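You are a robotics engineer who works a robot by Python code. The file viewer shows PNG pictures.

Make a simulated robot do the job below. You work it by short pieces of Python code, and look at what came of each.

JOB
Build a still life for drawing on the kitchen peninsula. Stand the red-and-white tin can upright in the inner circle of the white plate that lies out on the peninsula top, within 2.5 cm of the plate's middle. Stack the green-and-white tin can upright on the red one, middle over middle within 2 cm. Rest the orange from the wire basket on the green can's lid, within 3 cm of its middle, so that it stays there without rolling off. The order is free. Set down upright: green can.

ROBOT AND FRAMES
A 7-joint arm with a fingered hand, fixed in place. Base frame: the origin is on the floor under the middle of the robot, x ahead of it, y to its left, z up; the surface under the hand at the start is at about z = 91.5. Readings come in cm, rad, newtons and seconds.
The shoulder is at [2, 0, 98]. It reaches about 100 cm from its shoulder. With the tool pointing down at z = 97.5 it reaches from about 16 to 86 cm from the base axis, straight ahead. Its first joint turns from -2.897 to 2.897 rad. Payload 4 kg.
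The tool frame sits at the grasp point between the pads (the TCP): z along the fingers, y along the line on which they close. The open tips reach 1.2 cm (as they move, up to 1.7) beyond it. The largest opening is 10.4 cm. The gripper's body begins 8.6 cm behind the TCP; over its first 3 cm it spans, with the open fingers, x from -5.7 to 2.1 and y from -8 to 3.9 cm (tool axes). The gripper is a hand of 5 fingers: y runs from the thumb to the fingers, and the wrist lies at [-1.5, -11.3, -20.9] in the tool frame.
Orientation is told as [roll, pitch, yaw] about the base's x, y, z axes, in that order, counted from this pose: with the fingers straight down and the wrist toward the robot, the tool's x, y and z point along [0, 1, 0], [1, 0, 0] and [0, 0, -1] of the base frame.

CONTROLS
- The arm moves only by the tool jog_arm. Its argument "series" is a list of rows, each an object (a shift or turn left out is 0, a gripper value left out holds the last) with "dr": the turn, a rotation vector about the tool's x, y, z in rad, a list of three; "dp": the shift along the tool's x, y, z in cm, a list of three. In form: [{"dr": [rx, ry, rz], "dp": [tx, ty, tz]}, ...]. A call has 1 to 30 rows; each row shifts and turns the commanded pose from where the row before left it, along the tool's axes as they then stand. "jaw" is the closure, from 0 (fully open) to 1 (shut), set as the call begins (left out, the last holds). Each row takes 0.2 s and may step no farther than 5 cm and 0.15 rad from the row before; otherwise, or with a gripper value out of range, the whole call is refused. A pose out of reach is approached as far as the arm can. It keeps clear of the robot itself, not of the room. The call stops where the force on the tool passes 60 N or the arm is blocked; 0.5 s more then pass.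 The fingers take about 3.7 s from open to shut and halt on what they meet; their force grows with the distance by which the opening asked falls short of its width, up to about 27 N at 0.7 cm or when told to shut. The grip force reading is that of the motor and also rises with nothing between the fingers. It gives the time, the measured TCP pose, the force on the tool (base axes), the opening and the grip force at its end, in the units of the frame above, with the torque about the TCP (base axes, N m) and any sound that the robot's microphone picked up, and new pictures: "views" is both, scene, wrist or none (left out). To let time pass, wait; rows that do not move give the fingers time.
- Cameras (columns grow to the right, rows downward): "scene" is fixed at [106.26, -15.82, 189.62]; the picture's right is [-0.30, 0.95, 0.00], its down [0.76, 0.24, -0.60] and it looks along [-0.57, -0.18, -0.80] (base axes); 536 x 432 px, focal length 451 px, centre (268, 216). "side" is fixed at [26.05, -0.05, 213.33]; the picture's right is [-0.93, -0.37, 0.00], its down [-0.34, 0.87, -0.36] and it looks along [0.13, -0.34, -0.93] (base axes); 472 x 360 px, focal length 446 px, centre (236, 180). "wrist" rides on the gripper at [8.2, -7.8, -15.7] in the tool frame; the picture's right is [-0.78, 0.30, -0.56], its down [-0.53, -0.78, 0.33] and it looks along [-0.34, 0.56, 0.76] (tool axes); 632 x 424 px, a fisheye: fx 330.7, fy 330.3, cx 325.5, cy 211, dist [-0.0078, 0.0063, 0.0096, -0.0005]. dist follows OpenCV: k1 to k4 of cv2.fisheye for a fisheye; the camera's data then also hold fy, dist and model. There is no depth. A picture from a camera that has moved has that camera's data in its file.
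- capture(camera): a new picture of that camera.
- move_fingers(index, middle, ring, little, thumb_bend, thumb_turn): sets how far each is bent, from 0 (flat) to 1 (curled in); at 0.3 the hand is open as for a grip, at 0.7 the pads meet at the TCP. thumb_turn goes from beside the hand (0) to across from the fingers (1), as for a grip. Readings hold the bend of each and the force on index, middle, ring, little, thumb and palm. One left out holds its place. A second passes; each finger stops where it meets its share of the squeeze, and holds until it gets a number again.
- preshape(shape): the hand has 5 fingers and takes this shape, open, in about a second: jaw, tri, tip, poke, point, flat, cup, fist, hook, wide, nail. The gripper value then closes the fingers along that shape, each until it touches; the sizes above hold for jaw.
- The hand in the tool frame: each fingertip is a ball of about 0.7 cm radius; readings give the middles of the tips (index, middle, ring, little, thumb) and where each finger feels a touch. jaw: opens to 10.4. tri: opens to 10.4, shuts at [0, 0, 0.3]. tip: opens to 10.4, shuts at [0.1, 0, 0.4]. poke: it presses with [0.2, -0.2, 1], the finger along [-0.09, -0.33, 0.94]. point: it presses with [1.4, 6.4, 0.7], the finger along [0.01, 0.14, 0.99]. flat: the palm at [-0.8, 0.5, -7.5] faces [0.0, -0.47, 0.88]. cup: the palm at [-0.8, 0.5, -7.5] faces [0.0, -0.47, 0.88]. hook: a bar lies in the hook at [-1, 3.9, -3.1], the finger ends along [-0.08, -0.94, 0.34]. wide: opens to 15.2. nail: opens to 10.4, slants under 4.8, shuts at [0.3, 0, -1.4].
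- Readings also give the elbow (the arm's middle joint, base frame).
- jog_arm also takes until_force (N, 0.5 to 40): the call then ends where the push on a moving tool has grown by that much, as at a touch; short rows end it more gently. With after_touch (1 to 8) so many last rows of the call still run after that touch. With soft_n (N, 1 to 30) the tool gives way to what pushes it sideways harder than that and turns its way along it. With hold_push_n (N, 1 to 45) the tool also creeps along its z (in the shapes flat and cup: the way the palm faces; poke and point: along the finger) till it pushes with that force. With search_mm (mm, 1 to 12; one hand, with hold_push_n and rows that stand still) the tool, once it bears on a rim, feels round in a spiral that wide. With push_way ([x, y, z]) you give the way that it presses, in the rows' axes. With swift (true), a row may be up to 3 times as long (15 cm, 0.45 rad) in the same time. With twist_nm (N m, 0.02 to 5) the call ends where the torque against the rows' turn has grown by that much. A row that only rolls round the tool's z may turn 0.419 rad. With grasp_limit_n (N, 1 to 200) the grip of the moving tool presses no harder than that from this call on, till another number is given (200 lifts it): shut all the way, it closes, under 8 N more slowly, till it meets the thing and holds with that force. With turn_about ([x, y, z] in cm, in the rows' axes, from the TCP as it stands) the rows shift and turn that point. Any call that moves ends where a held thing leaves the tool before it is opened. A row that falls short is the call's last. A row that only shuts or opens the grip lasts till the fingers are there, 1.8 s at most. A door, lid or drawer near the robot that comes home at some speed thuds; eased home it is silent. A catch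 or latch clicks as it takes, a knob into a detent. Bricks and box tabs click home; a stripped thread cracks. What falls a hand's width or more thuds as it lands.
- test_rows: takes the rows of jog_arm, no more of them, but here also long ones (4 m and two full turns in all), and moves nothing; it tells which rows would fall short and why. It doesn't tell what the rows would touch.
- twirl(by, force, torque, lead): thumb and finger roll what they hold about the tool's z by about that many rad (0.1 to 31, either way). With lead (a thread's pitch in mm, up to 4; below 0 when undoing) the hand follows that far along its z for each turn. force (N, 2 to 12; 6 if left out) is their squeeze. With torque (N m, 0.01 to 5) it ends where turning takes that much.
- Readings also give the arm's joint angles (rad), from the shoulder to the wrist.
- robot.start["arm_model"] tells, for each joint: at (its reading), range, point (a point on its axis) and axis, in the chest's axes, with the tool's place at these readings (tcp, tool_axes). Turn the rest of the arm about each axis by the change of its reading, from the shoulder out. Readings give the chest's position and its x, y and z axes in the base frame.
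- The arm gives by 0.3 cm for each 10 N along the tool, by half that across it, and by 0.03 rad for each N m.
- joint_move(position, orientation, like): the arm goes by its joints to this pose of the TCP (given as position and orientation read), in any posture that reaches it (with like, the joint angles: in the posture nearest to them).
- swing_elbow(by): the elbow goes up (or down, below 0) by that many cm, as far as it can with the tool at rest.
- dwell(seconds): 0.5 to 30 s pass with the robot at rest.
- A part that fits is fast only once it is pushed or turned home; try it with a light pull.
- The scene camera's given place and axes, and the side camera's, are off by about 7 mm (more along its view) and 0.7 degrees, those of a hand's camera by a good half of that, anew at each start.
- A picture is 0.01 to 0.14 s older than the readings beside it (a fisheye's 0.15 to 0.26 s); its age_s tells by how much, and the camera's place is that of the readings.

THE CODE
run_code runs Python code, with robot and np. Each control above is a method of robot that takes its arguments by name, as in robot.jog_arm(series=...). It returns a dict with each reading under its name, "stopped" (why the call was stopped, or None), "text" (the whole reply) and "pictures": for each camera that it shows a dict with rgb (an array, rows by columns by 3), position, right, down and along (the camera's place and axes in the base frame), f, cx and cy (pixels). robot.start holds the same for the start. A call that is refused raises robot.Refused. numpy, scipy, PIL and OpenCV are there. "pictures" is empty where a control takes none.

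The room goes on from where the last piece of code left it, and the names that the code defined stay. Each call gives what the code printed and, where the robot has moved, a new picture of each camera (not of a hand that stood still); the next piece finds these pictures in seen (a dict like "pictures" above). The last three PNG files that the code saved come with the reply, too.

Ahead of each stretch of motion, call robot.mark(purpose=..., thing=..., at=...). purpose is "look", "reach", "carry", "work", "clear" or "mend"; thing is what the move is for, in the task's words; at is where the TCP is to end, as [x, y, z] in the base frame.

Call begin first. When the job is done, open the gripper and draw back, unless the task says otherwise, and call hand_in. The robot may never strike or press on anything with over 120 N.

Request:
begin()

```text
The code runs in /workdir/runs/start0.
t: 0.0
position: [32.81, -26.01, 123.09]
orientation: [0.0, -0.002, 0.0]
ft_force: [-0.1, -0.3, 0.5]
moment: [0.0, -0.01, 0.0]
opening: 10.35
grasp_force: 0.0
shape: jaw
bend: [0.3, 0.3, 0.3, 0.3, 0.3, 0.97]
finger forces: [0.0, 0.0, 0.0, 0.0, 0.1, 0.0]
fingertips: [[0.57, 5.81, 0.33], [-1.02, 5.96, 0.41], [-2.79, 5.88, -0.07], [-4.25, 5.82, -1.88], [-0.07, -5.91, 0.16]]
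joint angles: [-0.798, -0.529, -1.073, 1.449, -0.251, 1.321, -0.38]
elbow: [-11.57, -13.87, 130.48]
chest position: [-0.04, -0.03, 98.05]
chest axes: [[1.0, -0.0002, 0.0], [0.0002, 1.0, 0.0], [0.0, 0.0, 1.0]]
at 0 s; pictures: scene, wrist, side
```

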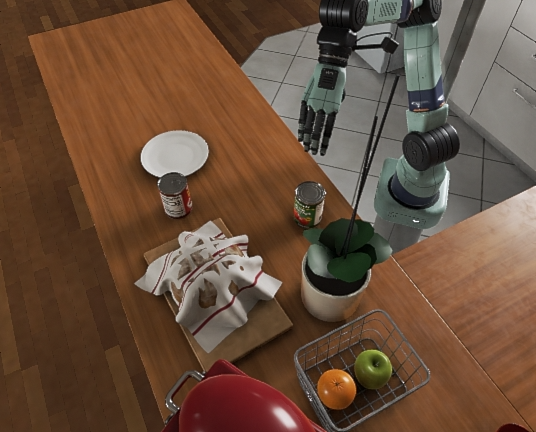

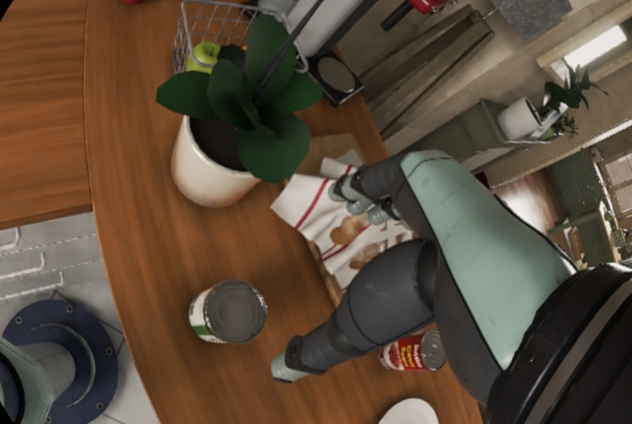

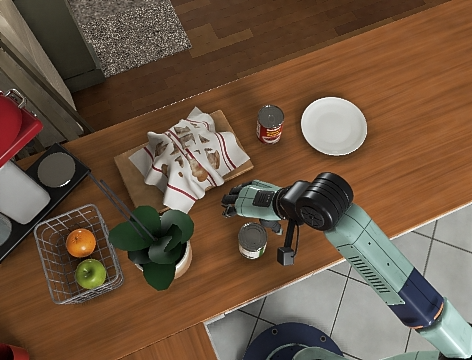

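```python
from PIL import Image
import cv2, json
S=robot.start
print(S.keys())
for k,v in S['pictures'].items():
    print(k,{a:(b if a!='rgb' else b.shape) for a,b in v.items()})
print(S['arm_model'])
def zoom(p,box,s,name):
    im=Image.fromarray(p['rgb']).crop(box)
    im=im.resize((im.width*s,im.height*s),Image.LANCZOS); im.save(name)
P=S['pictures']
zoom(P['scene'],(0,0,536,432),3,'sc.png')
zoom(P['side'],(0,0,472,360),3,'si.png')
zoom(P['wrist'],(0,0,632,424),2,'wr.png')
```

```text
dict_keys(['stopped', 'text', 't', 'position', 'orientation', 'ft_force', 'moment', 'opening', 'grasp_force', 'shape', 'bend', 'finger forces', 'fingertips', 'joint angles', 'elbow', 'chest position', 'chest axes', 'pictures', 'arm_model'])
scene {'position': array([106.26, -15.82, 189.62]), 'right': array([-0.3042,  0.9526,  0.    ]), 'down': array([ 0.7611,  0.243 , -0.6014]), 'along': array([-0.5729, -0.1829, -0.799 ]), 'f': 451.4, 'cx': 268.0, 'cy': 216.0, 'age_s': 0.099, 'rgb': (432, 536, 3)}
wrist {'position': array([ 25.2 , -17.77, 138.68]), 'right': array([ 0.2931, -0.7767,  0.5574]), 'down': array([-0.7777, -0.5329, -0.3335]), 'along': array([ 0.5562, -0.3357, -0.7603]), 'f': 330.7, 'cx': 325.5, 'cy': 211.0, 'fy': 330.3, 'dist': array([-0.0078,  0.0063,  0.0096, -0.0005]), 'model': 'fisheye', 'age_s': 0.19, 'rgb': (424, 632, 3)}
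side {'position': array([ 2.6050e+01, -5.0000e-02,  2.1333e+02]), 'right': array([-0.9294, -0.3691,  0.    ]), 'down': array([-0.3438,  0.8657, -0.3638]), 'along': array([ 0.1343, -0.3381, -0.9315]), 'f': 445.5, 'cx': 236.0, 'cy': 180.0, 'age_s': 0.073, 'rgb': (360, 472, 3)}
{'at': [-0.79674, -0.52849, -1.07268, 1.4481, -0.2508, 1.32034, -0.38118], 'range': [[-2.86234, 2.86234], [-1.46608, 2.05949], [-2.56563, 2.56563], [0.03491, 2.6529], [-2.86234, 2.86234], [-2.00713, 2.00713], [-3.00197, 3.00197]], 'point': [[2.0, 0.0, -19.0], [2.0, 0.0, 0.0], [-2.02, -4.11, 9.84], [-11.39, -13.7, 32.81], [-0.86, -18.09, 37.01], [21.53, -27.41, 45.92], [25.76, -27.42, 40.33]], 'axis': [[0.0, 0.0, -1.0], [-0.7151, 0.699, 0.0], [-0.3525, -0.3606, 0.8635], [0.1886, 0.8765, 0.443], [0.8666, -0.3607, 0.3448], [0.2973, 0.9282, 0.2238], [0.603, -0.0009, -0.7977]], 'slides': [False, False, False, False, False, False, False], 'tcp': [32.91, -25.93, 25.01], 'tool_axes': [[0.0006, 1.0, -0.0006], [1.0, -0.0006, 0.0015], [0.0015, -0.0006, -1.0]]}
at 0 s; pictures: sc.png, si.png, wr.png
```

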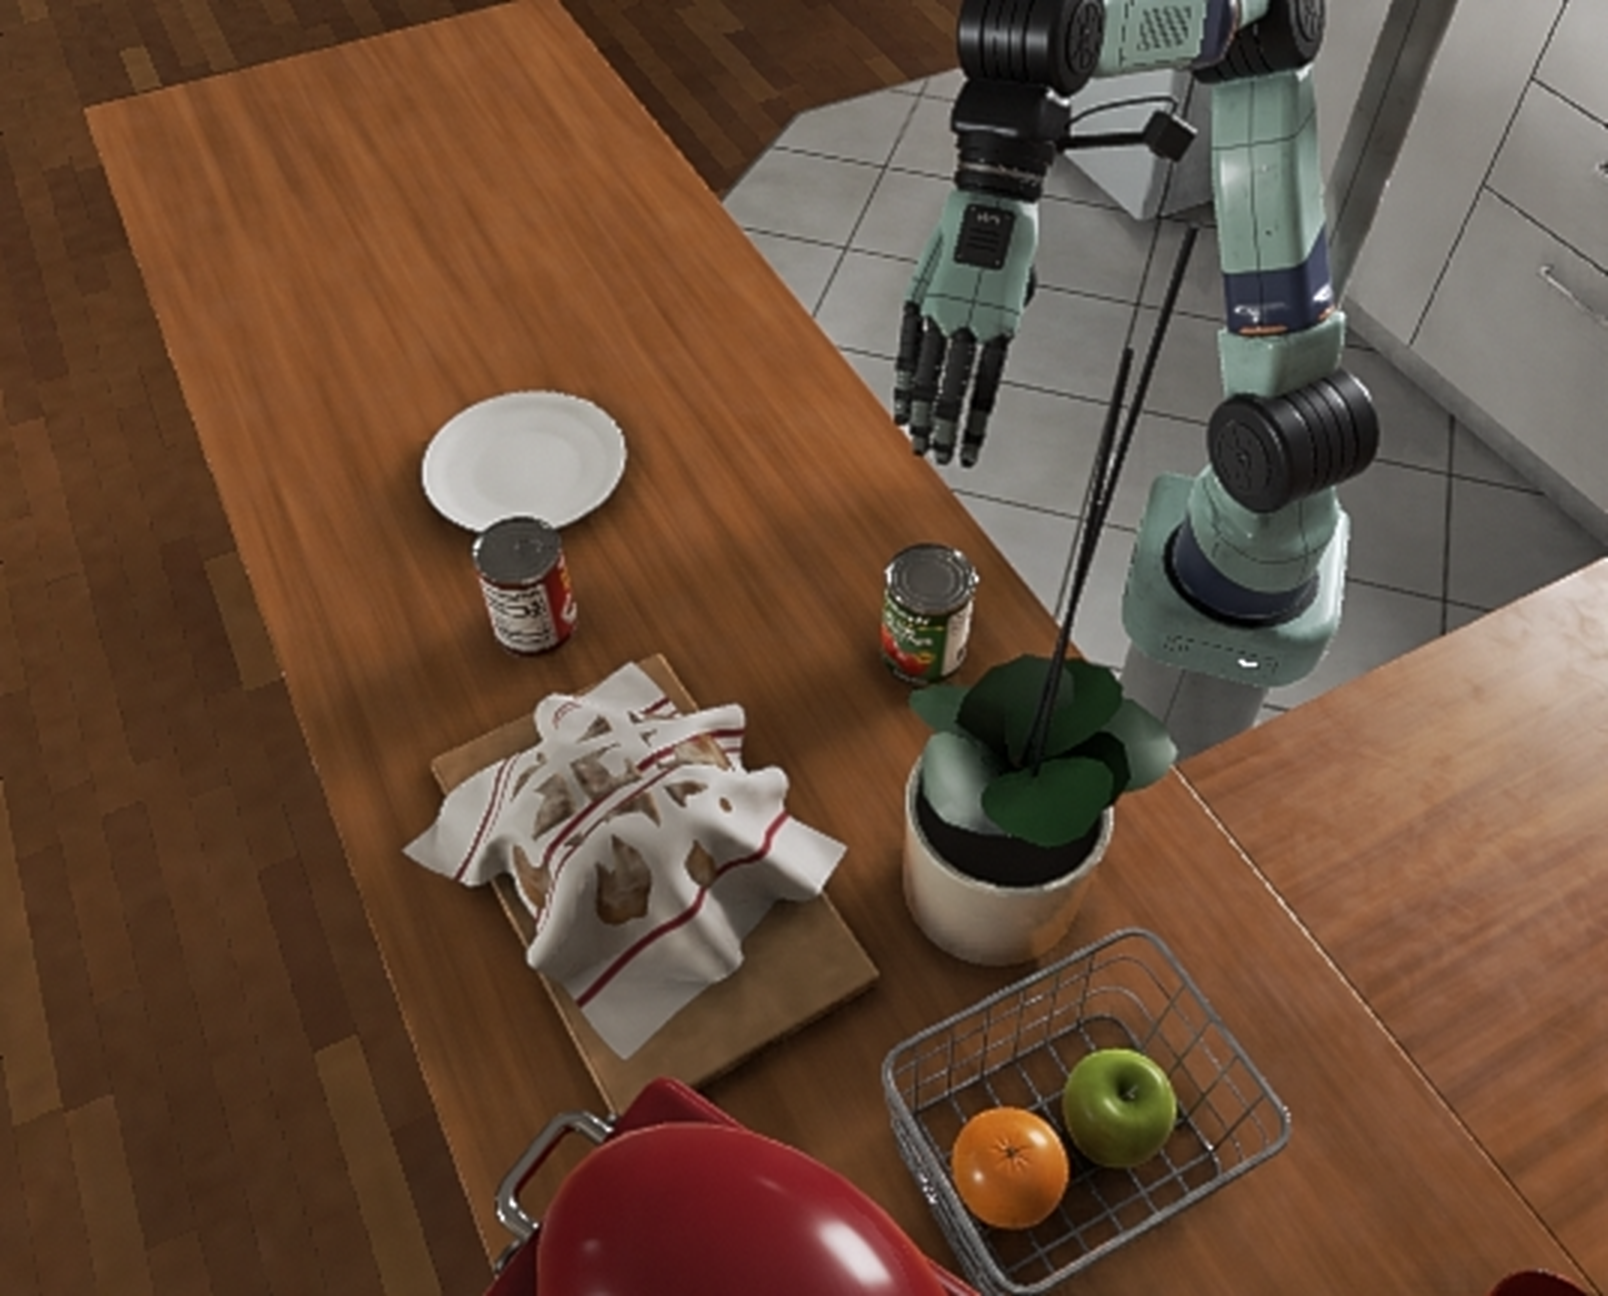

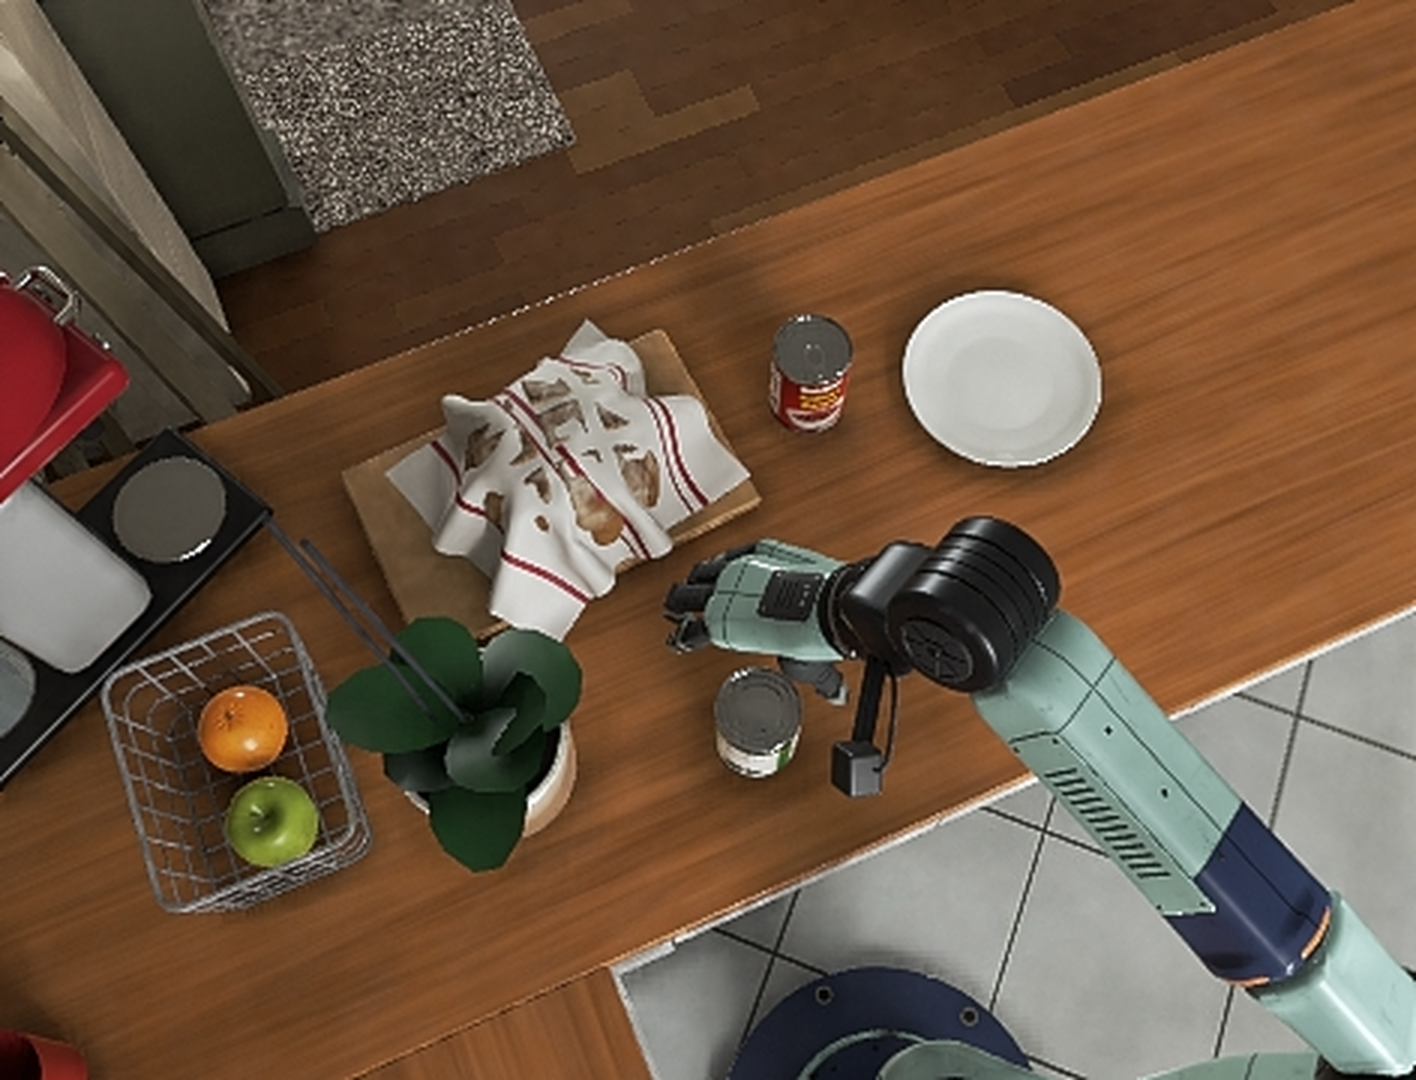

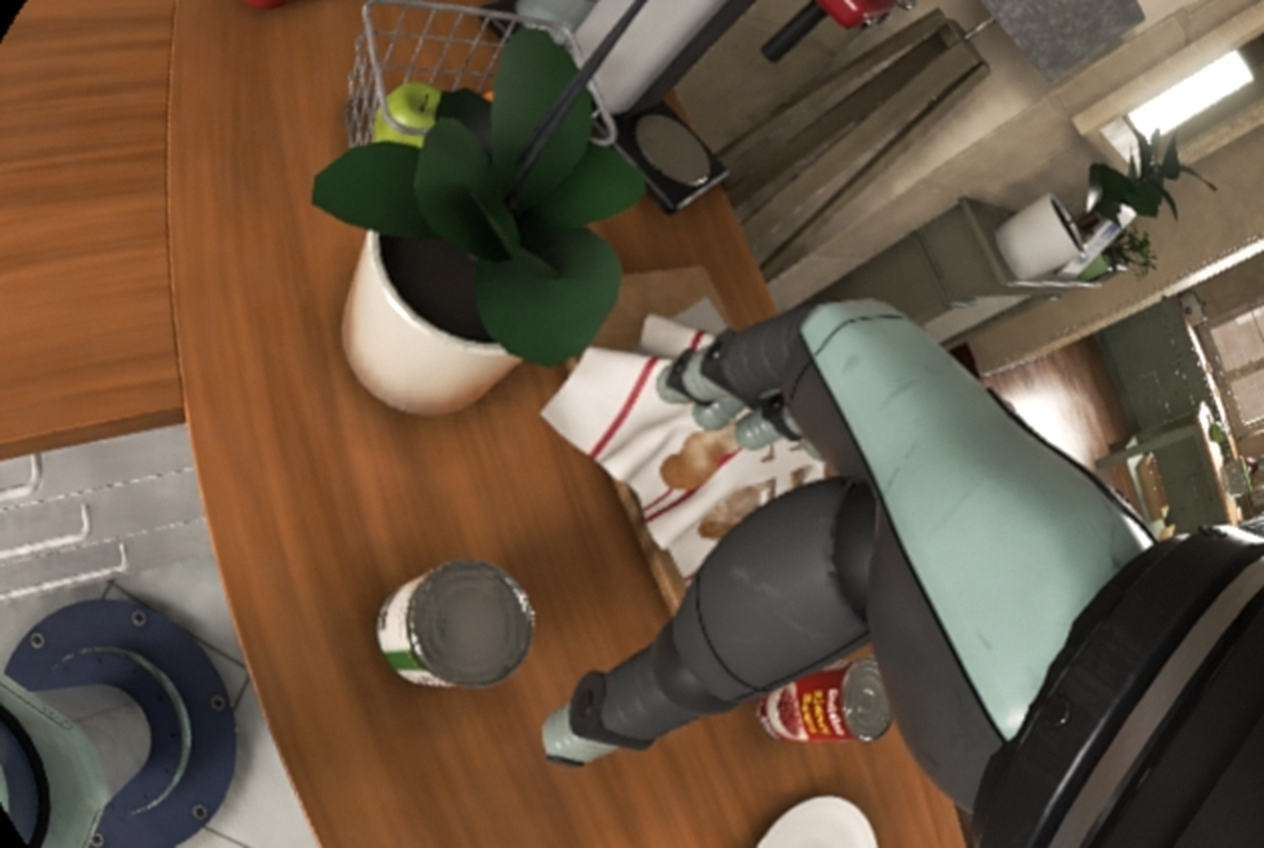

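```python
from PIL import ImageDraw
def ray(p,u,v):
    if p.get('model')=='fisheye':
        K=np.array([[p['f'],0,p['cx']],[0,p['fy'],p['cy']],[0,0,1.]])
        xd=(u-p['cx'])/p['f']; yd=(v-p['cy'])/p['fy']; td=np.hypot(xd,yd); t=td; k=p['dist']
        for i in range(20):
            t=td/(1+k[0]*t**2+k[1]*t**4+k[2]*t**6+k[3]*t**8)
        d=np.sin(t)*(xd*p['right']+yd*p['down'])/max(td,1e-9)+np.cos(t)*p['along']
    else:
        d=(u-p['cx'])/p['f']*p['right']+(v-p['cy'])/p['f']*p['down']+p['along']
    return np.array(p['position']),d/np.linalg.norm(d)
def proj(p,X):
    d=np.atleast_2d(X)-p['position']
    x=d@p['right'];y=d@p['down'];z=d@p['along']
    if p.get('model')=='fisheye':
        r=np.hypot(x,y);t=np.arctan2(r,z);k=p['dist']
        td=t*(1+k[0]*t**2+k[1]*t**4+k[2]*t**6+k[3]*t**8)
        o=np.c_[p['cx']+p['f']*td*x/r,p['cy']+p['fy']*td*y/r]
    else: o=np.c_[p['cx']+p['f']*x/z,p['cy']+p['f']*y/z]
    return o if np.ndim(X)>1 else o[0]
def onz(p,u,v,z):
    o,d=ray(p,u,v); return o+d*(z-o[2])/d[2]
def tri(*obs):
    A=np.zeros((3,3));b=np.zeros(3);R=[]
    for p,u,v in obs:
        o,d=ray(p,u,v);M=np.eye(3)-np.outer(d,d);A+=M;b+=M@o;R.append((o,M))
    X=np.linalg.solve(A,b); return X.round(2),[round(float(np.linalg.norm(M@(X-o))),2) for o,M in R]
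def crop(p,box,s):
    im=Image.fromarray(p['rgb']).crop(box)
    return im.resize((im.width*s,im.height*s),Image.BICUBIC)
def sheet(items,name,cols=3):
    ims=[crop(*i) if isinstance(i,tuple) else i for i in items]
    w=max(i.width for i in ims);h=max(i.height for i in ims)
    rows=(len(ims)+cols-1)//cols
    o=Image.new('RGB',(w*min(cols,len(ims)),h*rows))
    for n,i in enumerate(ims): o.paste(i,((n%cols)*w,(n//cols)*h))
    o.save(name)
sc,si,wr=P['scene'],P['side'],P['wrist']
sheet([(sc,(145,165,205,225),8),(si,(240,95,300,155),8),(wr,(385,320,445,380),8),(sc,(280,175,340,235),8),(si,(222,210,282,270),8),(wr,(180,265,276,361),5)],'a.png')
print('red top',tri((sc,518/3,551/3),(si,813/3,349/3),(wr,868/2,700/2)))
print('green top',tri((sc,931/3,578/3),(si,758/3,710/3),(wr,472/2,624/2)))
print('plate',tri((sc,524/3,463/3),(si,1002/3,378/3)))
print('orange',tri((sc,1010/3,1167/3),(si,243/3,729/3)))
print('apple',tri((sc,1119/3,1107/3),(si,272/3,822/3)))
print('stem1',tri((sc,1192/3,230/3),(si,268/3,520/3)))
print('stem2',tri((sc,1127/3,350/3),(si,305/3,542/3)))
print('stembase',tri((sc,1033/3,765/3),(si,465/3,718/3),(wr,510/2,200/2)))
for a,b in [((1140,930),(370,850)),((1290,1125),(170,912)),((885,1060),(285,615)),((1010,1296),(103,690))]:
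    print('basket',tri((sc,a[0]/3,a[1]/3),(si,b[0]/3,b[1]/3)))
for a,b in [((878,972),(418,655)),((663,655),(761,497)),((432,762),(661,329))]:
    print('board',tri((sc,a[0]/3,a[1]/3),(si,b[0]/3,b[1]/3)))
```

```text
red top (array([ 40.47, -62.58, 101.58]), [0.16, 0.41, 0.32])
green top (array([ 32.78, -27.9 , 101.65]), [0.1, 0.42, 0.35])
plate (array([ 22.13, -72.3 ,  91.32]), [0.15, 0.15])
orange (array([ 75.78, -10.67,  93.81]), [0.01, 0.01])
apple (array([69.36, -4.22, 93.67]), [0.02, 0.02])
stem1 (array([ 54.52, -14.84, 154.13]), [0.11, 0.11])
stem2 (array([ 55.2 , -16.17, 147.68]), [0.23, 0.23])
stembase (array([ 53.64, -16.37, 109.82]), [0.51, 0.4, 0.43])
basket (array([58.48, -5.32, 99.35]), [0.34, 0.34])
basket (array([ 70.46,   5.41, 102.16]), [0.07, 0.07])
basket (array([ 74.06, -20.4 , 101.62]), [0.08, 0.08])
basket (array([ 85.57,  -9.01, 101.09]), [0.44, 0.44])
board (array([ 64.42, -23.17,  92.72]), [0.13, 0.13])
board (array([ 40.44, -50.35,  91.42]), [0.14, 0.14])
board (array([ 57.  , -64.81,  91.12]), [0.17, 0.17])
at 0 s; pictures: a.png
```

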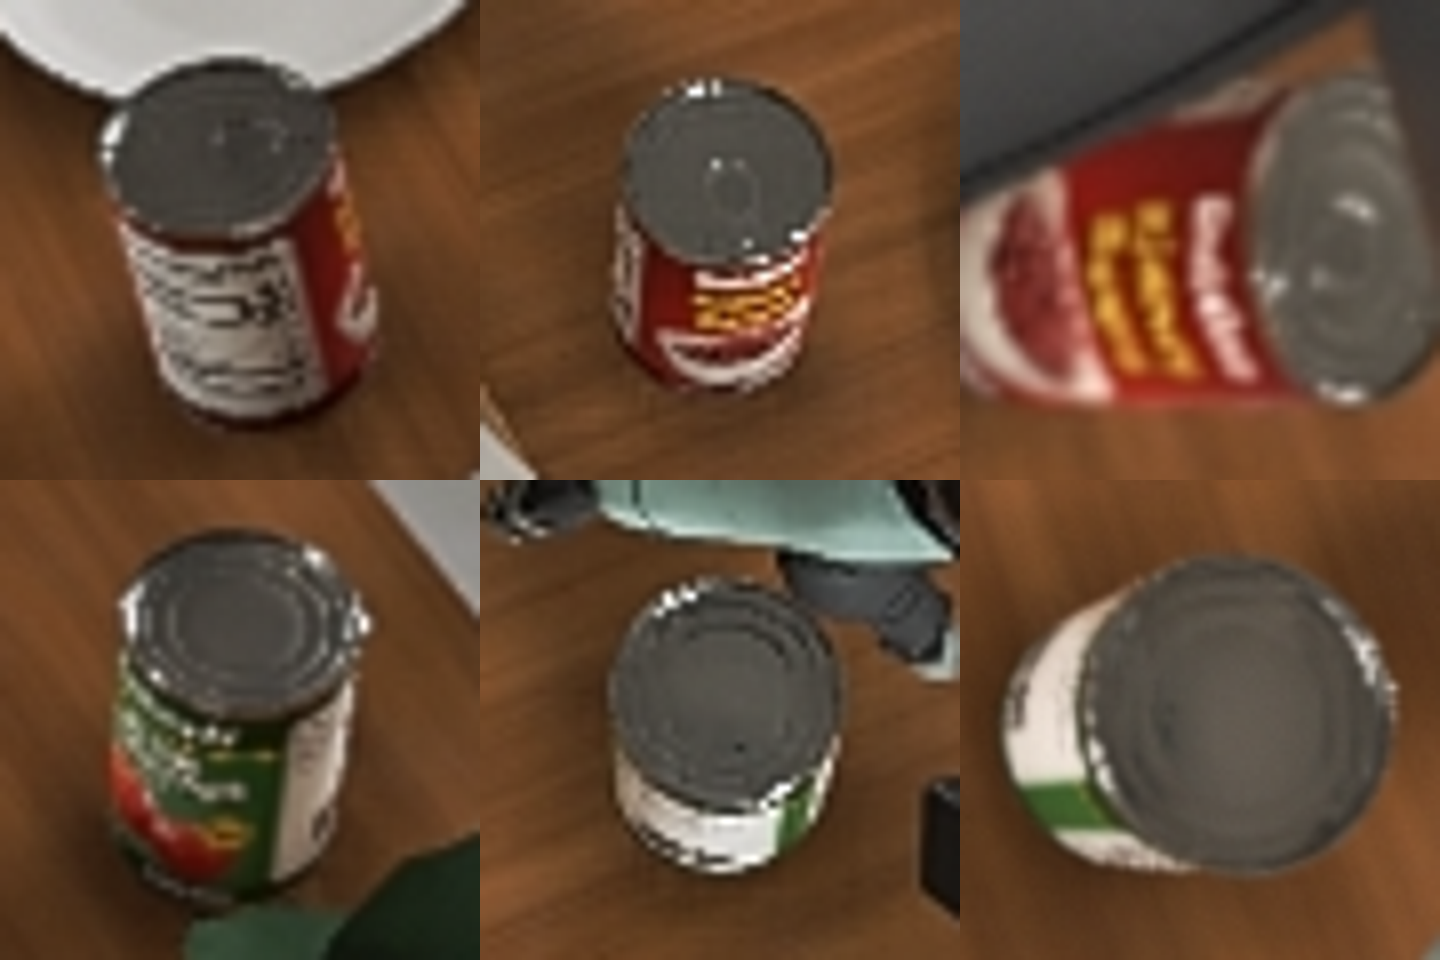

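```python
from scipy.spatial.transform import Rotation as Ro
R0=np.array([[0,1,0],[1,0,0],[0,0,-1.]]).T
def Rof(o): return Ro.from_euler('xyz',o).as_matrix()@R0
def pose(r): return np.array(r['position']),Rof(r['orientation'])
def avg(cam,n=6):
    ps=[robot.capture(camera=cam)['pictures'][cam] for i in range(n)]
    p=dict(ps[-1]); p['rgb']=np.mean([q['rgb'].astype(float) for q in ps],0).round().astype(np.uint8); return p
sc0,si0,wr0=avg('scene'),avg('side'),avg('wrist')
def over(p,box,s,pts=(),lines=(),gam=1.0):
    q=dict(p); q['rgb']=(255*(p['rgb']/255.)**gam).astype(np.uint8)
    im=crop(q,box,s);d=ImageDraw.Draw(im)
    for X in pts:
        u,v=(proj(p,np.array(X))-box[:2])*s; d.ellipse([u-3,v-3,u+3,v+3],outline=(255,0,255))
    for L in lines:
        uv=(proj(p,np.array(L))-box[:2])*s; d.line([tuple(a) for a in uv],fill=(0,255,255))
    return im
p0,Rr=pose(S); tips0=p0+np.array(S['fingertips'])@Rr.T
print(tips0, proj(sc0,tips0),proj(si0,tips0),proj(wr0,tips0))
sheet([over(sc0,(285,105,345,165),10,tips0,gam=.7),over(si0,(215,175,290,250),8,tips0,gam=.7),over(wr0,(315,160,415,260),6,tips0,gam=.7),over(wr0,(250,310,350,410),6,tips0,gam=.7)],'a.png',2)
```

```text
[[ 38.62064838 -25.44       122.77162065]
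 [ 38.77080808 -27.03       122.69192081]
 [ 38.68984824 -28.8        123.17175985]
 [ 38.62622836 -30.26       124.98163623]
 [ 26.90033182 -26.08       122.91818033]] [[322.84684625 150.56298409]
 [315.21284616 149.67526444]
 [307.25589756 145.92584374]
 [301.08383197 137.82774125]
 [332.44488617 113.8243273 ]] [[225.1166411  211.27579498]
 [227.28077726 204.52517801]
 [230.69581211 196.64835114]
 [233.45640046 187.8725783 ]
 [278.17749971 228.14691608]] [[340.76960641 195.43744313]
 [358.1239156  206.85367113]
 [380.70463843 218.94841844]
 [413.19260889 222.42494382]
 [290.24014139 371.67926541]]
at 0 s; pictures: a.png
```

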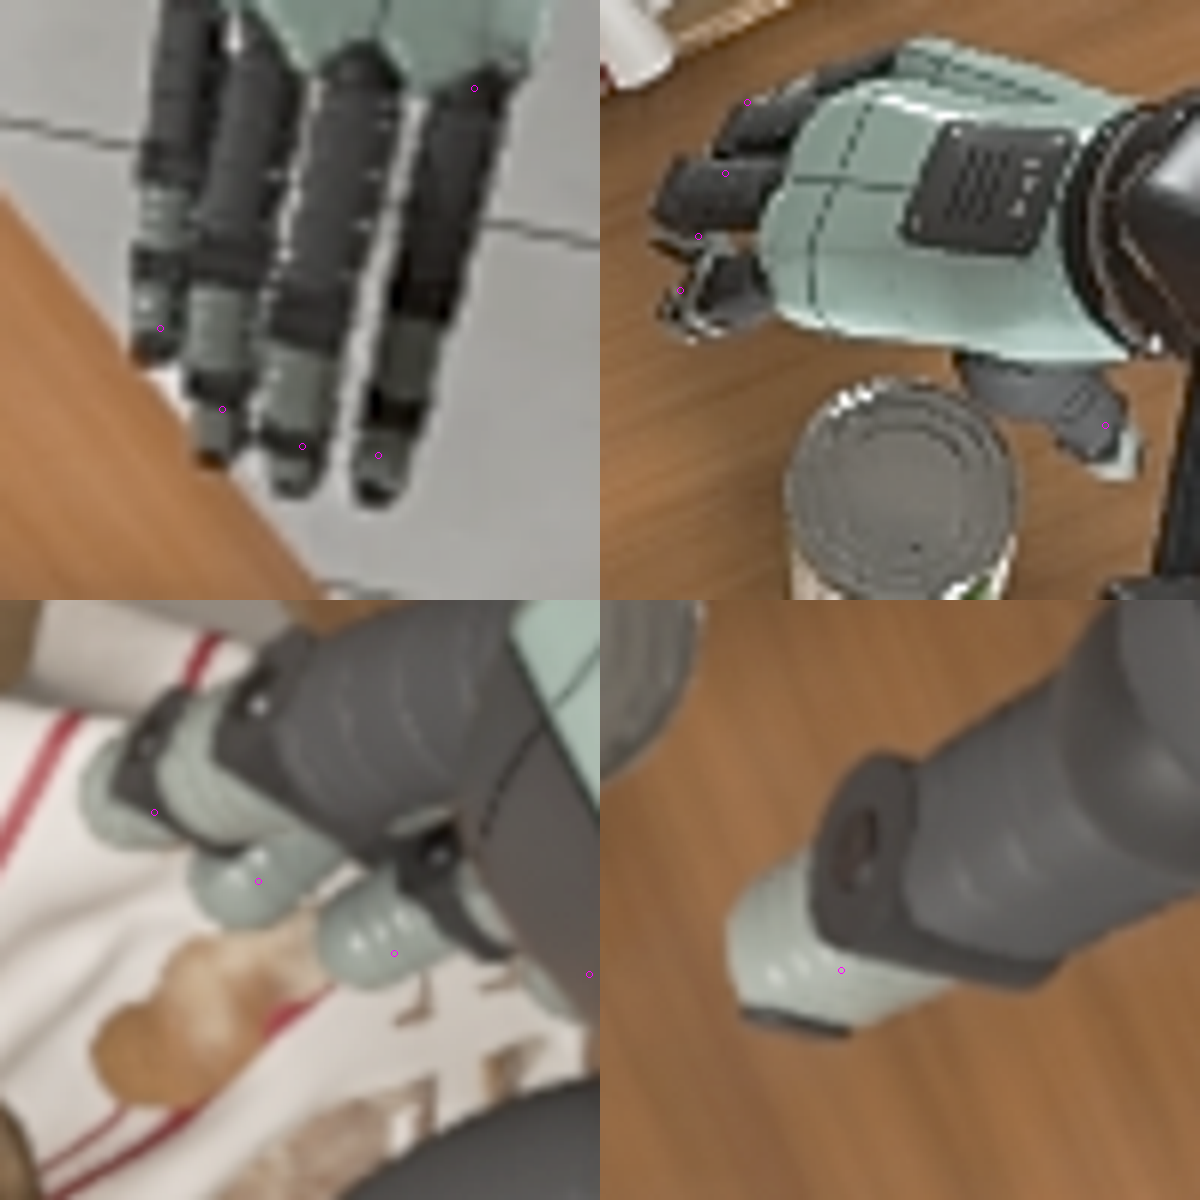

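```python
def grid(p,box,s,step=10,gam=.8,pts=(),lines=()):
    im=over(p,box,s,pts,lines,gam);d=ImageDraw.Draw(im)
    for u in range((box[0]//step+1)*step,box[2],step):
        d.text(((u-box[0])*s+2,0),str(u),fill=(255,255,0))
        for v in range((box[1]//step+1)*step,box[3],step):
            x,y=(u-box[0])*s,(v-box[1])*s; d.line([x-2,y,x+2,y],fill=(255,255,0)); d.line([x,y-2,x,y+2],fill=(255,255,0))
    for v in range((box[1]//step+1)*step,box[3],step): d.text((0,(v-box[1])*s),str(v),fill=(255,255,0))
    return im
grid(sc0,(120,120,310,380),6).save('a.png')
grid(si0,(100,85,380,225),6).save('b.png')
grid(wr0,(60,100,450,424),4,20).save('c.png')
```

```text
at 0 s; pictures: a.png, b.png, c.png
```

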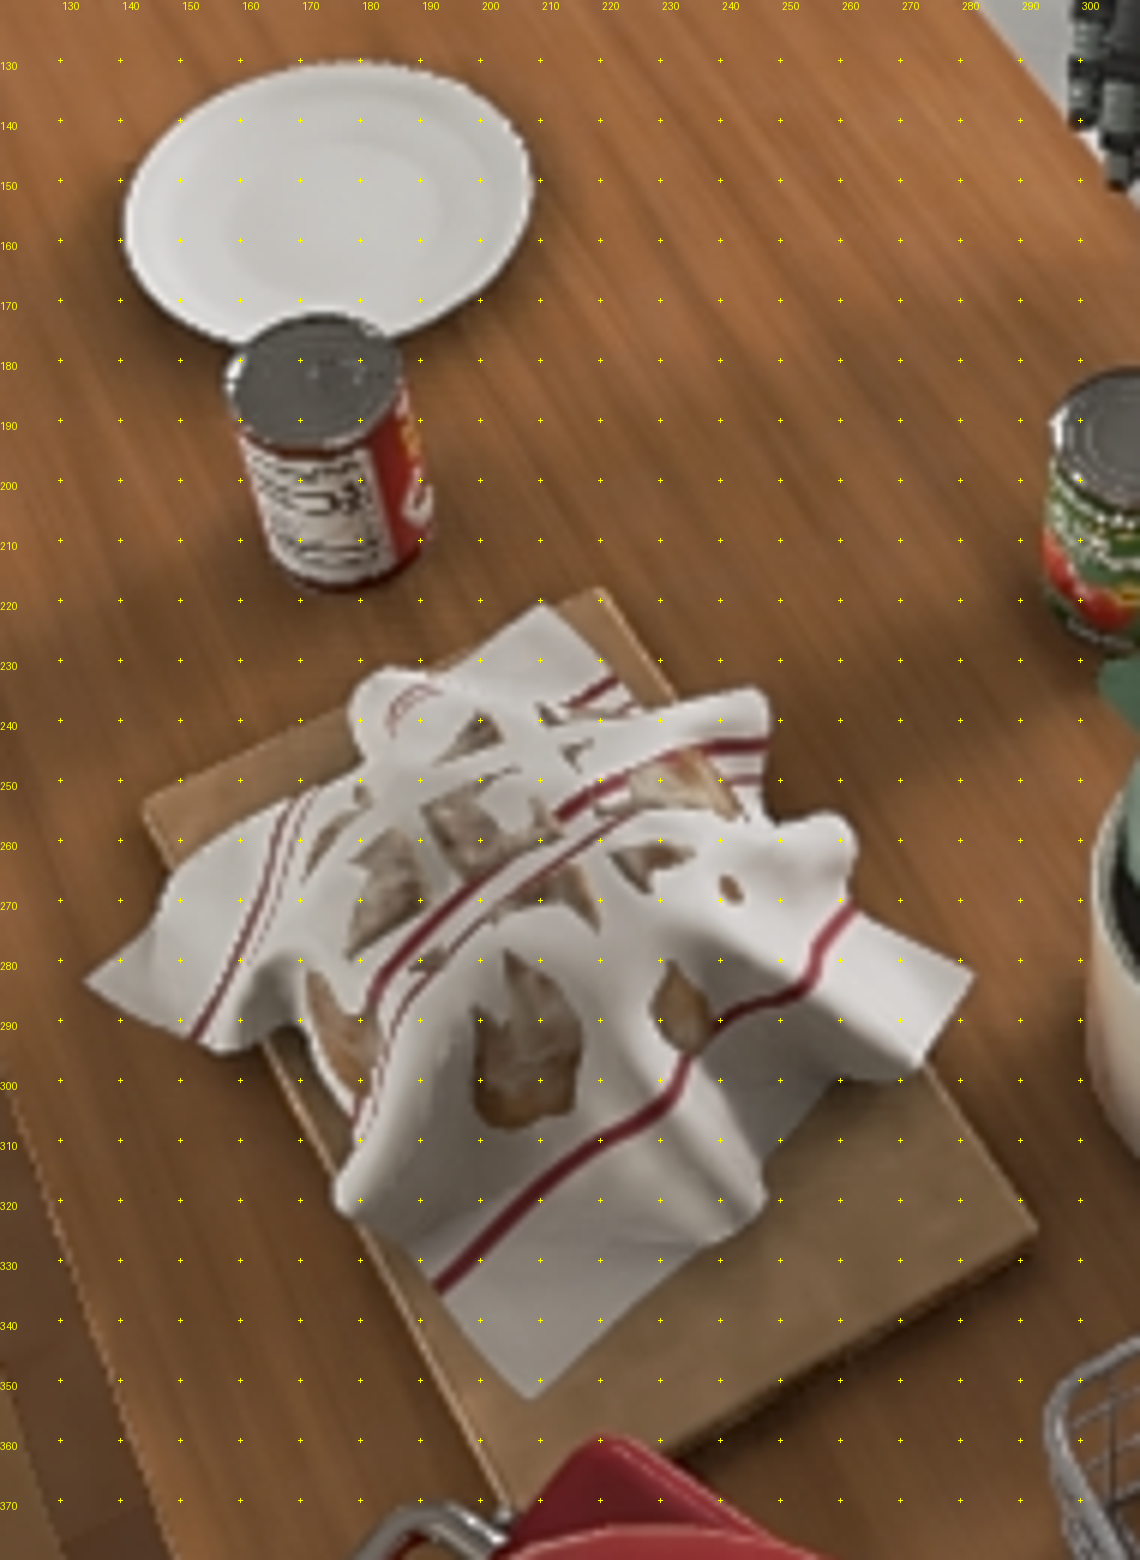

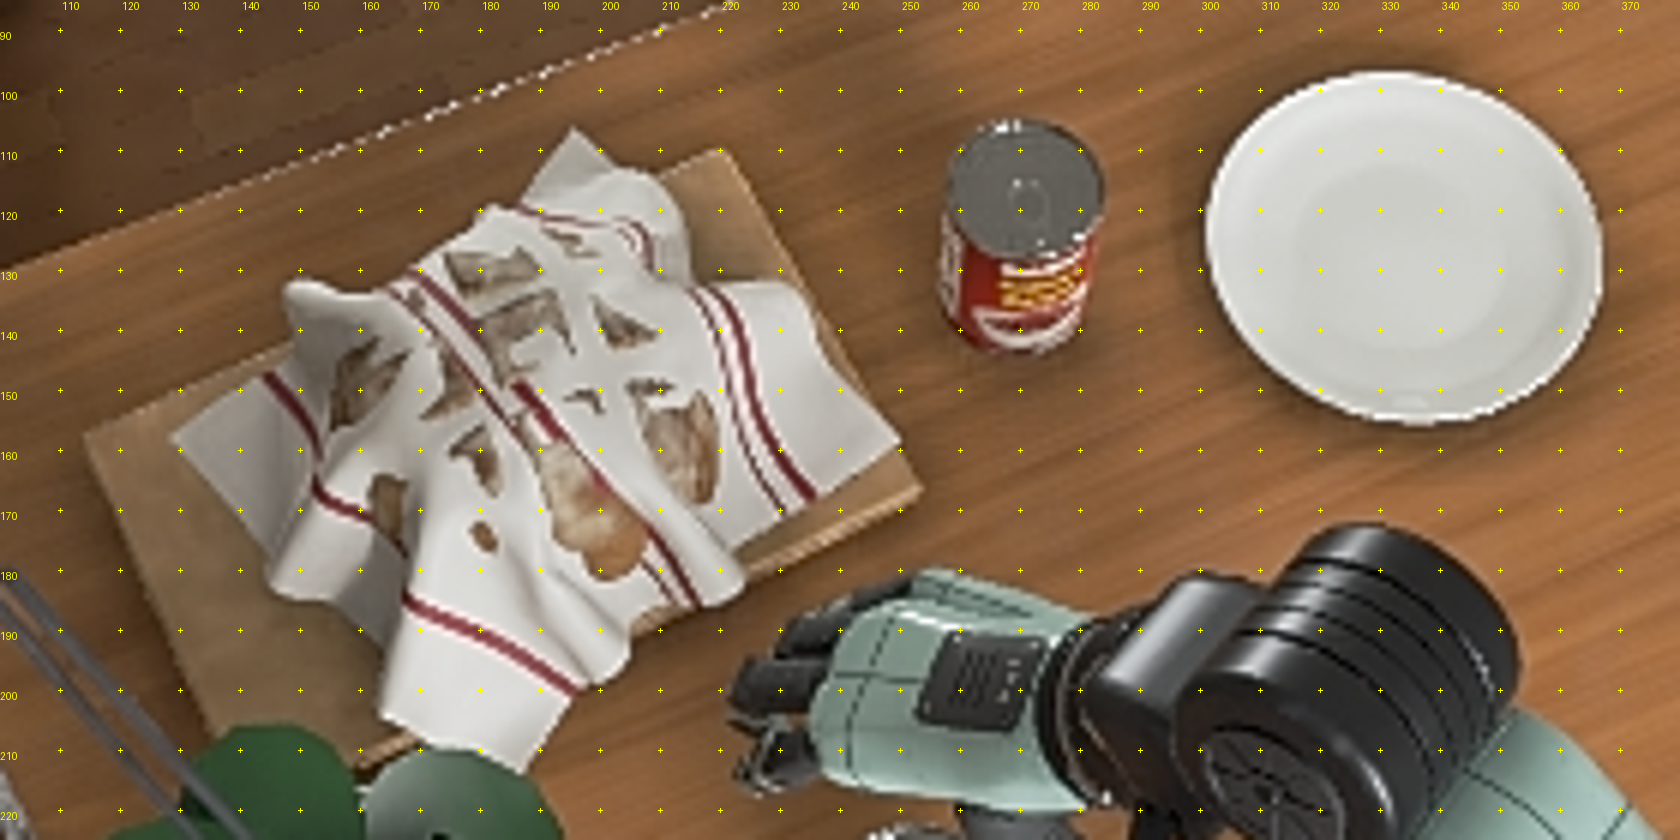

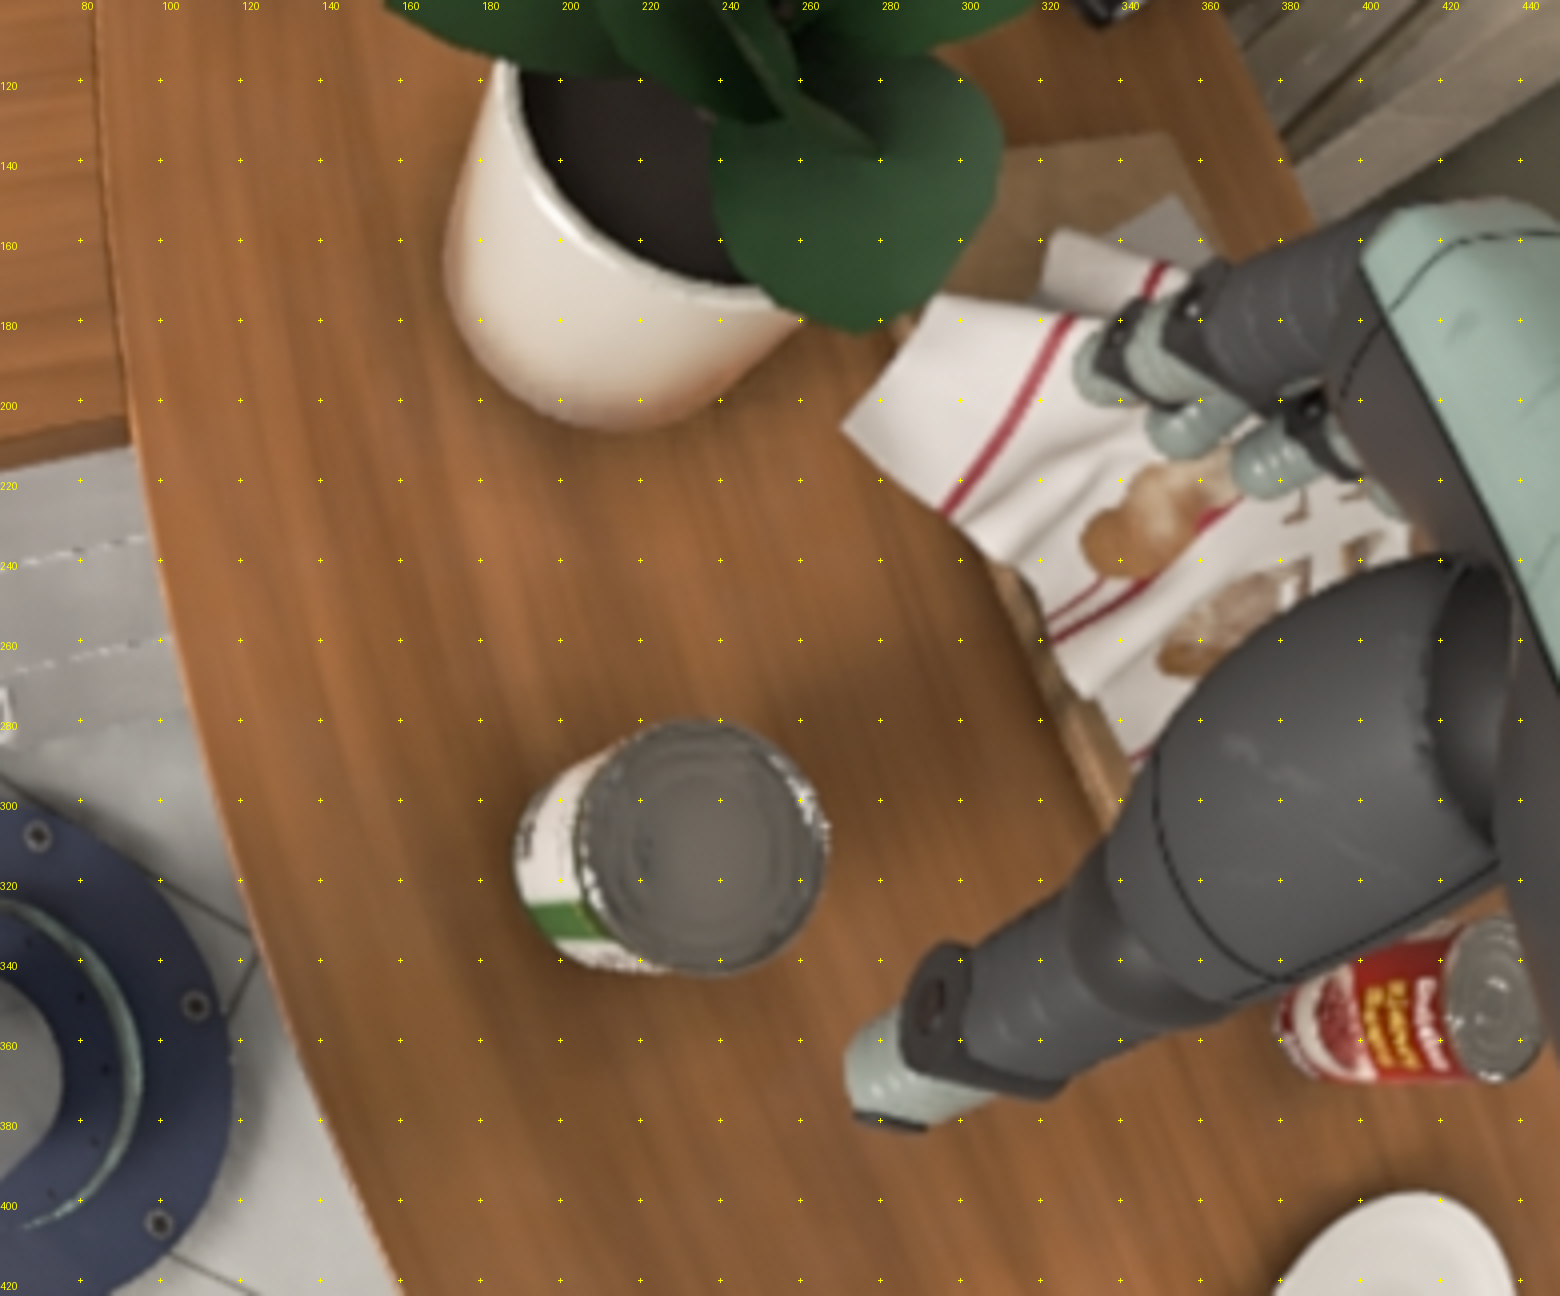

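```python
from scipy.optimize import least_squares
sc0['cam']='scene';si0['cam']='side';wr0['cam']='wrist'
def corr(p,V=None):
    c=(V or VAR)['c_'+p['cam']]; q=dict(p)
    A=np.c_[p['right'],p['down'],p['along']]
    q['position']=p['position']+A@c[:3]; B=A@Ro.from_rotvec(np.radians(c[3:])).as_matrix()
    q['right'],q['down'],q['along']=B.T; return q
def T(o,s): return lambda *pts: np.array([[o[0]+a/s,o[1]+b/s] for a,b in pts])
A_=T((120,120),6);B_=T((100,85),6);C_=T((60,100),4);F3=T((0,0),3);F2=T((0,0),2)
VAR={'c_scene':np.zeros(6),'c_side':np.zeros(6),'c_wrist':np.zeros(6),'zt':np.array([91.5]),
 'red':np.array([40.5,-62.]),'green':np.array([32.8,-27.5]),'redS':np.array([3.7,11.]),'greenS':np.array([3.7,11.]),'plate':np.array([22.,-72,93.5,10]),'e1':np.array([.78,-7.]),'e2':np.array([.78,-100.])}
OBS=[]
def addpt(name,*obs,sig=.6):
    if name not in VAR: VAR[name]=tri(*[(p,*uv[0]) for p,uv in obs])[0].astype(float)
    for p,uv in obs: OBS.append(('pt',p,(lambda V,n=name:V[n]),uv[0],sig))
def addfix(X,p,uv,sig): OBS.append(('pt',p,(lambda V,X=np.array(X):X),np.array(uv),sig))
def addcirc(fn,p,uv,sig=.6): OBS.append(('circ',p,fn,uv,sig))
addpt('k1',(sc0,A_((975,973))),(si0,B_((523,775))),(wr0,C_((839,427))))
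addpt('k2',(sc0,A_((529,1400))),(si0,B_((168,438))),(wr0,C_((1174,193))))
addpt('k3',(sc0,A_((82,981))),(si0,B_((574,126))))
addpt('k4',(sc0,A_((542,602))),(si0,B_((903,440))))
addpt('k5',(sc0,A_((732,889))),(si0,B_((485,536))))
addpt('k6',(sc0,A_((853,908))),(si0,B_((576,693))),(wr0,C_((944,515))))
addpt('k7',(sc0,A_((767,744))),(si0,B_((698,606))),(wr0,C_((1053,643))))
addpt('k8',(sc0,A_((617,681))),(si0,B_((813,499))),(wr0,C_((1137,779))),sig=1.5)
addpt('k9',(sc0,A_((437,1291))),(si0,B_((266,374))))
addpt('b1',(sc0,A_((140,806))),(si0,B_((722,147))))
addpt('b2',(sc0,A_((600,586))),(si0,B_((922,483))))
addpt('b3',(wr0,C_((1168,131))),(si0,B_((82,434))))
addpt('stem1',(sc0,F3((1192,230))),(si0,F3((268,520))),sig=1.5)
addpt('stem2',(sc0,F3((1127,350))),(si0,F3((305,542))),sig=1.2)
addpt('orange',(sc0,F3((1010,1167))),(si0,F3((243,729))))
addpt('apple',(sc0,F3((1119,1107))),(si0,F3((272,822))))
addpt('corner',(sc0,F3((1172,768))),(si0,F3((611,966))),(wr0,C_((128,413))),sig=1.2)
addfix(tips0[0],sc0,(323.0,152.3),1);addfix(tips0[1],sc0,(314.5,151.5),1);addfix(tips0[2],sc0,(306.6,148.3),1);addfix(tips0[3],sc0,(300.6,138.7),1)
addfix(tips0[4],si0,(279,231.3),.8)
addfix(tips0[0],wr0,(338,192.5),2);addfix(tips0[1],wr0,(356.3,205.2),2);addfix(tips0[2],wr0,(377.5,215.7),2);addfix(tips0[4],wr0,(285,368),3)
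def top(n,S_,base=lambda V:V['zt'][0]): return lambda V:(V[n][0],V[n][1],base(V)+V[S_][1],V[S_][0])
def bot(n,S_,base=lambda V:V['zt'][0]): return lambda V:(V[n][0],V[n][1],base(V),V[S_][0])
plate=lambda V:V['plate']
addcirc(plate,sc0,A_((124,220),(145,155),(200,102),(270,71),(355,61),(440,73),(505,115),(533,185),(510,255),(450,312),(205,334),(148,285)))
addcirc(plate,si0,B_((1206,230),(1235,142),(1300,88),(1385,71),(1480,92),(1565,160),(1603,265),(1575,350),(1510,405),(1422,423),(1320,398),(1240,330)))
addcirc(plate,wr0,C_((1275,1293),(1315,1238),(1365,1202),(1415,1191),(1465,1206),(1500,1248),(1515,1292)))
addcirc(top('red','redS'),sc0,A_((226,385),(255,335),(325,313),(380,332),(402,372),(372,425),(305,449),(245,428)))
addcirc(bot('red','redS'),sc0,A_((290,580),(340,595),(390,581),(422,550)))
addcirc(top('red','redS'),si0,B_((948,185),(968,138),(1020,119),(1080,140),(1105,192),(1082,240),(1030,259),(972,238)))
addcirc(bot('red','redS'),si0,B_((960,335),(1015,355),(1065,339)))
addcirc(top('red','redS'),wr0,C_((1444,1000),(1458,940),(1490,916),(1458,1055),(1495,1082),(1530,1062)))
addcirc(bot('red','redS'),wr0,C_((1275,1025),(1290,1060),(1315,1078)))
addcirc(top('green','greenS'),wr0,C_((579,845),(608,765),(695,719),(785,756),(829,845),(800,930),(715,976),(620,938)))
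addcirc(bot('green','greenS'),wr0,C_((513,860),(530,800),(527,918),(570,960)))
G1=T((280,175-60),8);G2=T((222-60,210-60),8)
addcirc(top('green','greenS'),sc0,G1((122,615),(160,555),(240,530),(325,555),(366,625),(328,695),(245,722),(155,690)))
addcirc(bot('green','greenS'),sc0,G1((135,870),(185,903),(290,880)),1.)
addcirc(top('green','greenS'),si0,G2((610,690),(645,610),(725,580),(808,615),(843,695),(808,778),(728,812),(643,775)))
addcirc(bot('green','greenS'),si0,G2((645,838),(720,873),(795,845)))
PRI=[lambda V:(V['zt']-91.5)/.25, lambda V:(V['corner'][2:]-V['zt'])/.2, lambda V:np.array([V['b1'][2]-V['b2'][2],V['b1'][2]-V['b3'][2]])/.1]
def solve(show=True):
    keys=list(VAR);sz=[len(VAR[k]) for k in keys];ix=np.cumsum([0]+sz)
    un=lambda x:{k:x[ix[i]:ix[i+1]] for i,k in enumerate(keys)}
    x0=np.concatenate([VAR[k] for k in keys])
    def res(x,parts=False):
        V=un(x);r=[];C={}
        for kind,p,fn,uv,sig in OBS:
            if id(p) not in C: C[id(p)]=corr(p,V)
            q=C[id(p)]
            if kind=='pt': r.append((proj(q,fn(V))-uv)/sig)
            elif kind=='sph':
                c=np.array(fn(V));d=c[:3]-q['position'];D=np.linalg.norm(d)
                r.append(np.array([(np.arccos(ray(q,*a)[1]@d/D)-np.arcsin(c[3]/D))*q['f']/sig for a in uv]))
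            else:
                cx,cy,z,rad=fn(V);X=np.array([onz(q,*a,z) for a in uv]);th=np.arctan2(X[:,1]-cy,X[:,0]-cx)
                f=lambda th:proj(q,np.c_[cx+rad*np.cos(th),cy+rad*np.sin(th),np.full(len(th),z)])
                a=f(th);t=f(th+.01)-f(th-.01);t/=np.linalg.norm(t,axis=1)[:,None];e=uv-a
                r.append((e[:,0]*t[:,1]-e[:,1]*t[:,0])/sig)
        if parts: return r
        r+=[V['c_scene']/[.45,.45,.7,.42,.42,.42],V['c_side']/[.45,.45,.7,.42,.42,.42],V['c_wrist']/[.25,.25,.35,.25,.25,.25]]
        r+=[f(V) for f in PRI]; r.append((x-x0)*1e-3)
        return np.concatenate(r)
    s=least_squares(res,x0);VAR.update(un(s.x));sd=un(np.sqrt(np.diag(np.linalg.inv(s.jac.T@s.jac))))
    if show:
        print('cost',s.cost,len(s.fun),[round(float(abs(a).max()),1) for a in res(s.x,True)])
        for k in keys:
            if k[0] not in 'ke': print(k,VAR[k].round(2),sd[k].round(2))
solve()
```

```text
cost 40.47426159490042 303 [0.9, 3.8, 1.5, 0.2, 0.6, 0.3, 0.1, 0.1, 0.1, 0.2, 0.1, 0.2, 0.3, 0.4, 0.4, 0.2, 0.5, 0.4, 0.5, 0.7, 0.7, 0.0, 0.0, 0.4, 0.5, 0.7, 0.8, 0.2, 0.3, 0.2, 0.2, 0.4, 0.4, 0.1, 0.1, 0.3, 0.3, 1.0, 0.9, 0.1, 0.0, 0.8, 0.8, 0.8, 0.4, 0.4, 0.3, 0.5, 1.1, 1.1, 1.1, 0.6, 0.5, 1.0, 1.0, 0.4, 0.6, 0.8, 1.4, 0.8, 1.2, 1.7, 1.0, 0.9]
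c_scene [ 0.28 -0.22  0.2   0.09 -0.17 -0.06] [0.31 0.3  0.43 0.17 0.17 0.18]
c_side [ 0.13 -0.52 -0.41  0.08 -0.24  0.06] [0.32 0.29 0.42 0.15 0.17 0.18]
c_wrist [ 0.12  0.13 -0.17 -0.06  0.02  0.11] [0.09 0.09 0.15 0.17 0.16 0.16]
zt [91.7] [0.19]
red [ 40.54 -62.75] [0.15 0.2 ]
green [ 32.9  -28.12] [0.1  0.09]
redS [ 3.76 10.39] [0.04 0.11]
greenS [ 3.78 10.49] [0.03 0.16]
plate [ 22.85 -71.75  93.44  10.08] [0.18 0.27 0.25 0.06]
b1 [ 57.45 -64.49  92.8 ] [0.22 0.28 0.28]
b2 [ 40.87 -50.39  92.81] [0.19 0.21 0.28]
b3 [ 80.74 -37.62  92.81] [0.32 0.23 0.29]
stem1 [ 54.86 -15.03 154.71] [0.25 0.19 0.29]
stem2 [ 55.53 -16.36 148.36] [0.22 0.17 0.27]
orange [ 75.89 -10.87  95.64] [0.23 0.19 0.38]
apple [69.54 -4.53 95.4 ] [0.22 0.19 0.37]
corner [37.68 -4.66 91.59] [0.19 0.2  0.25]
at 0 s; pictures: none, as the robot has not moved
```

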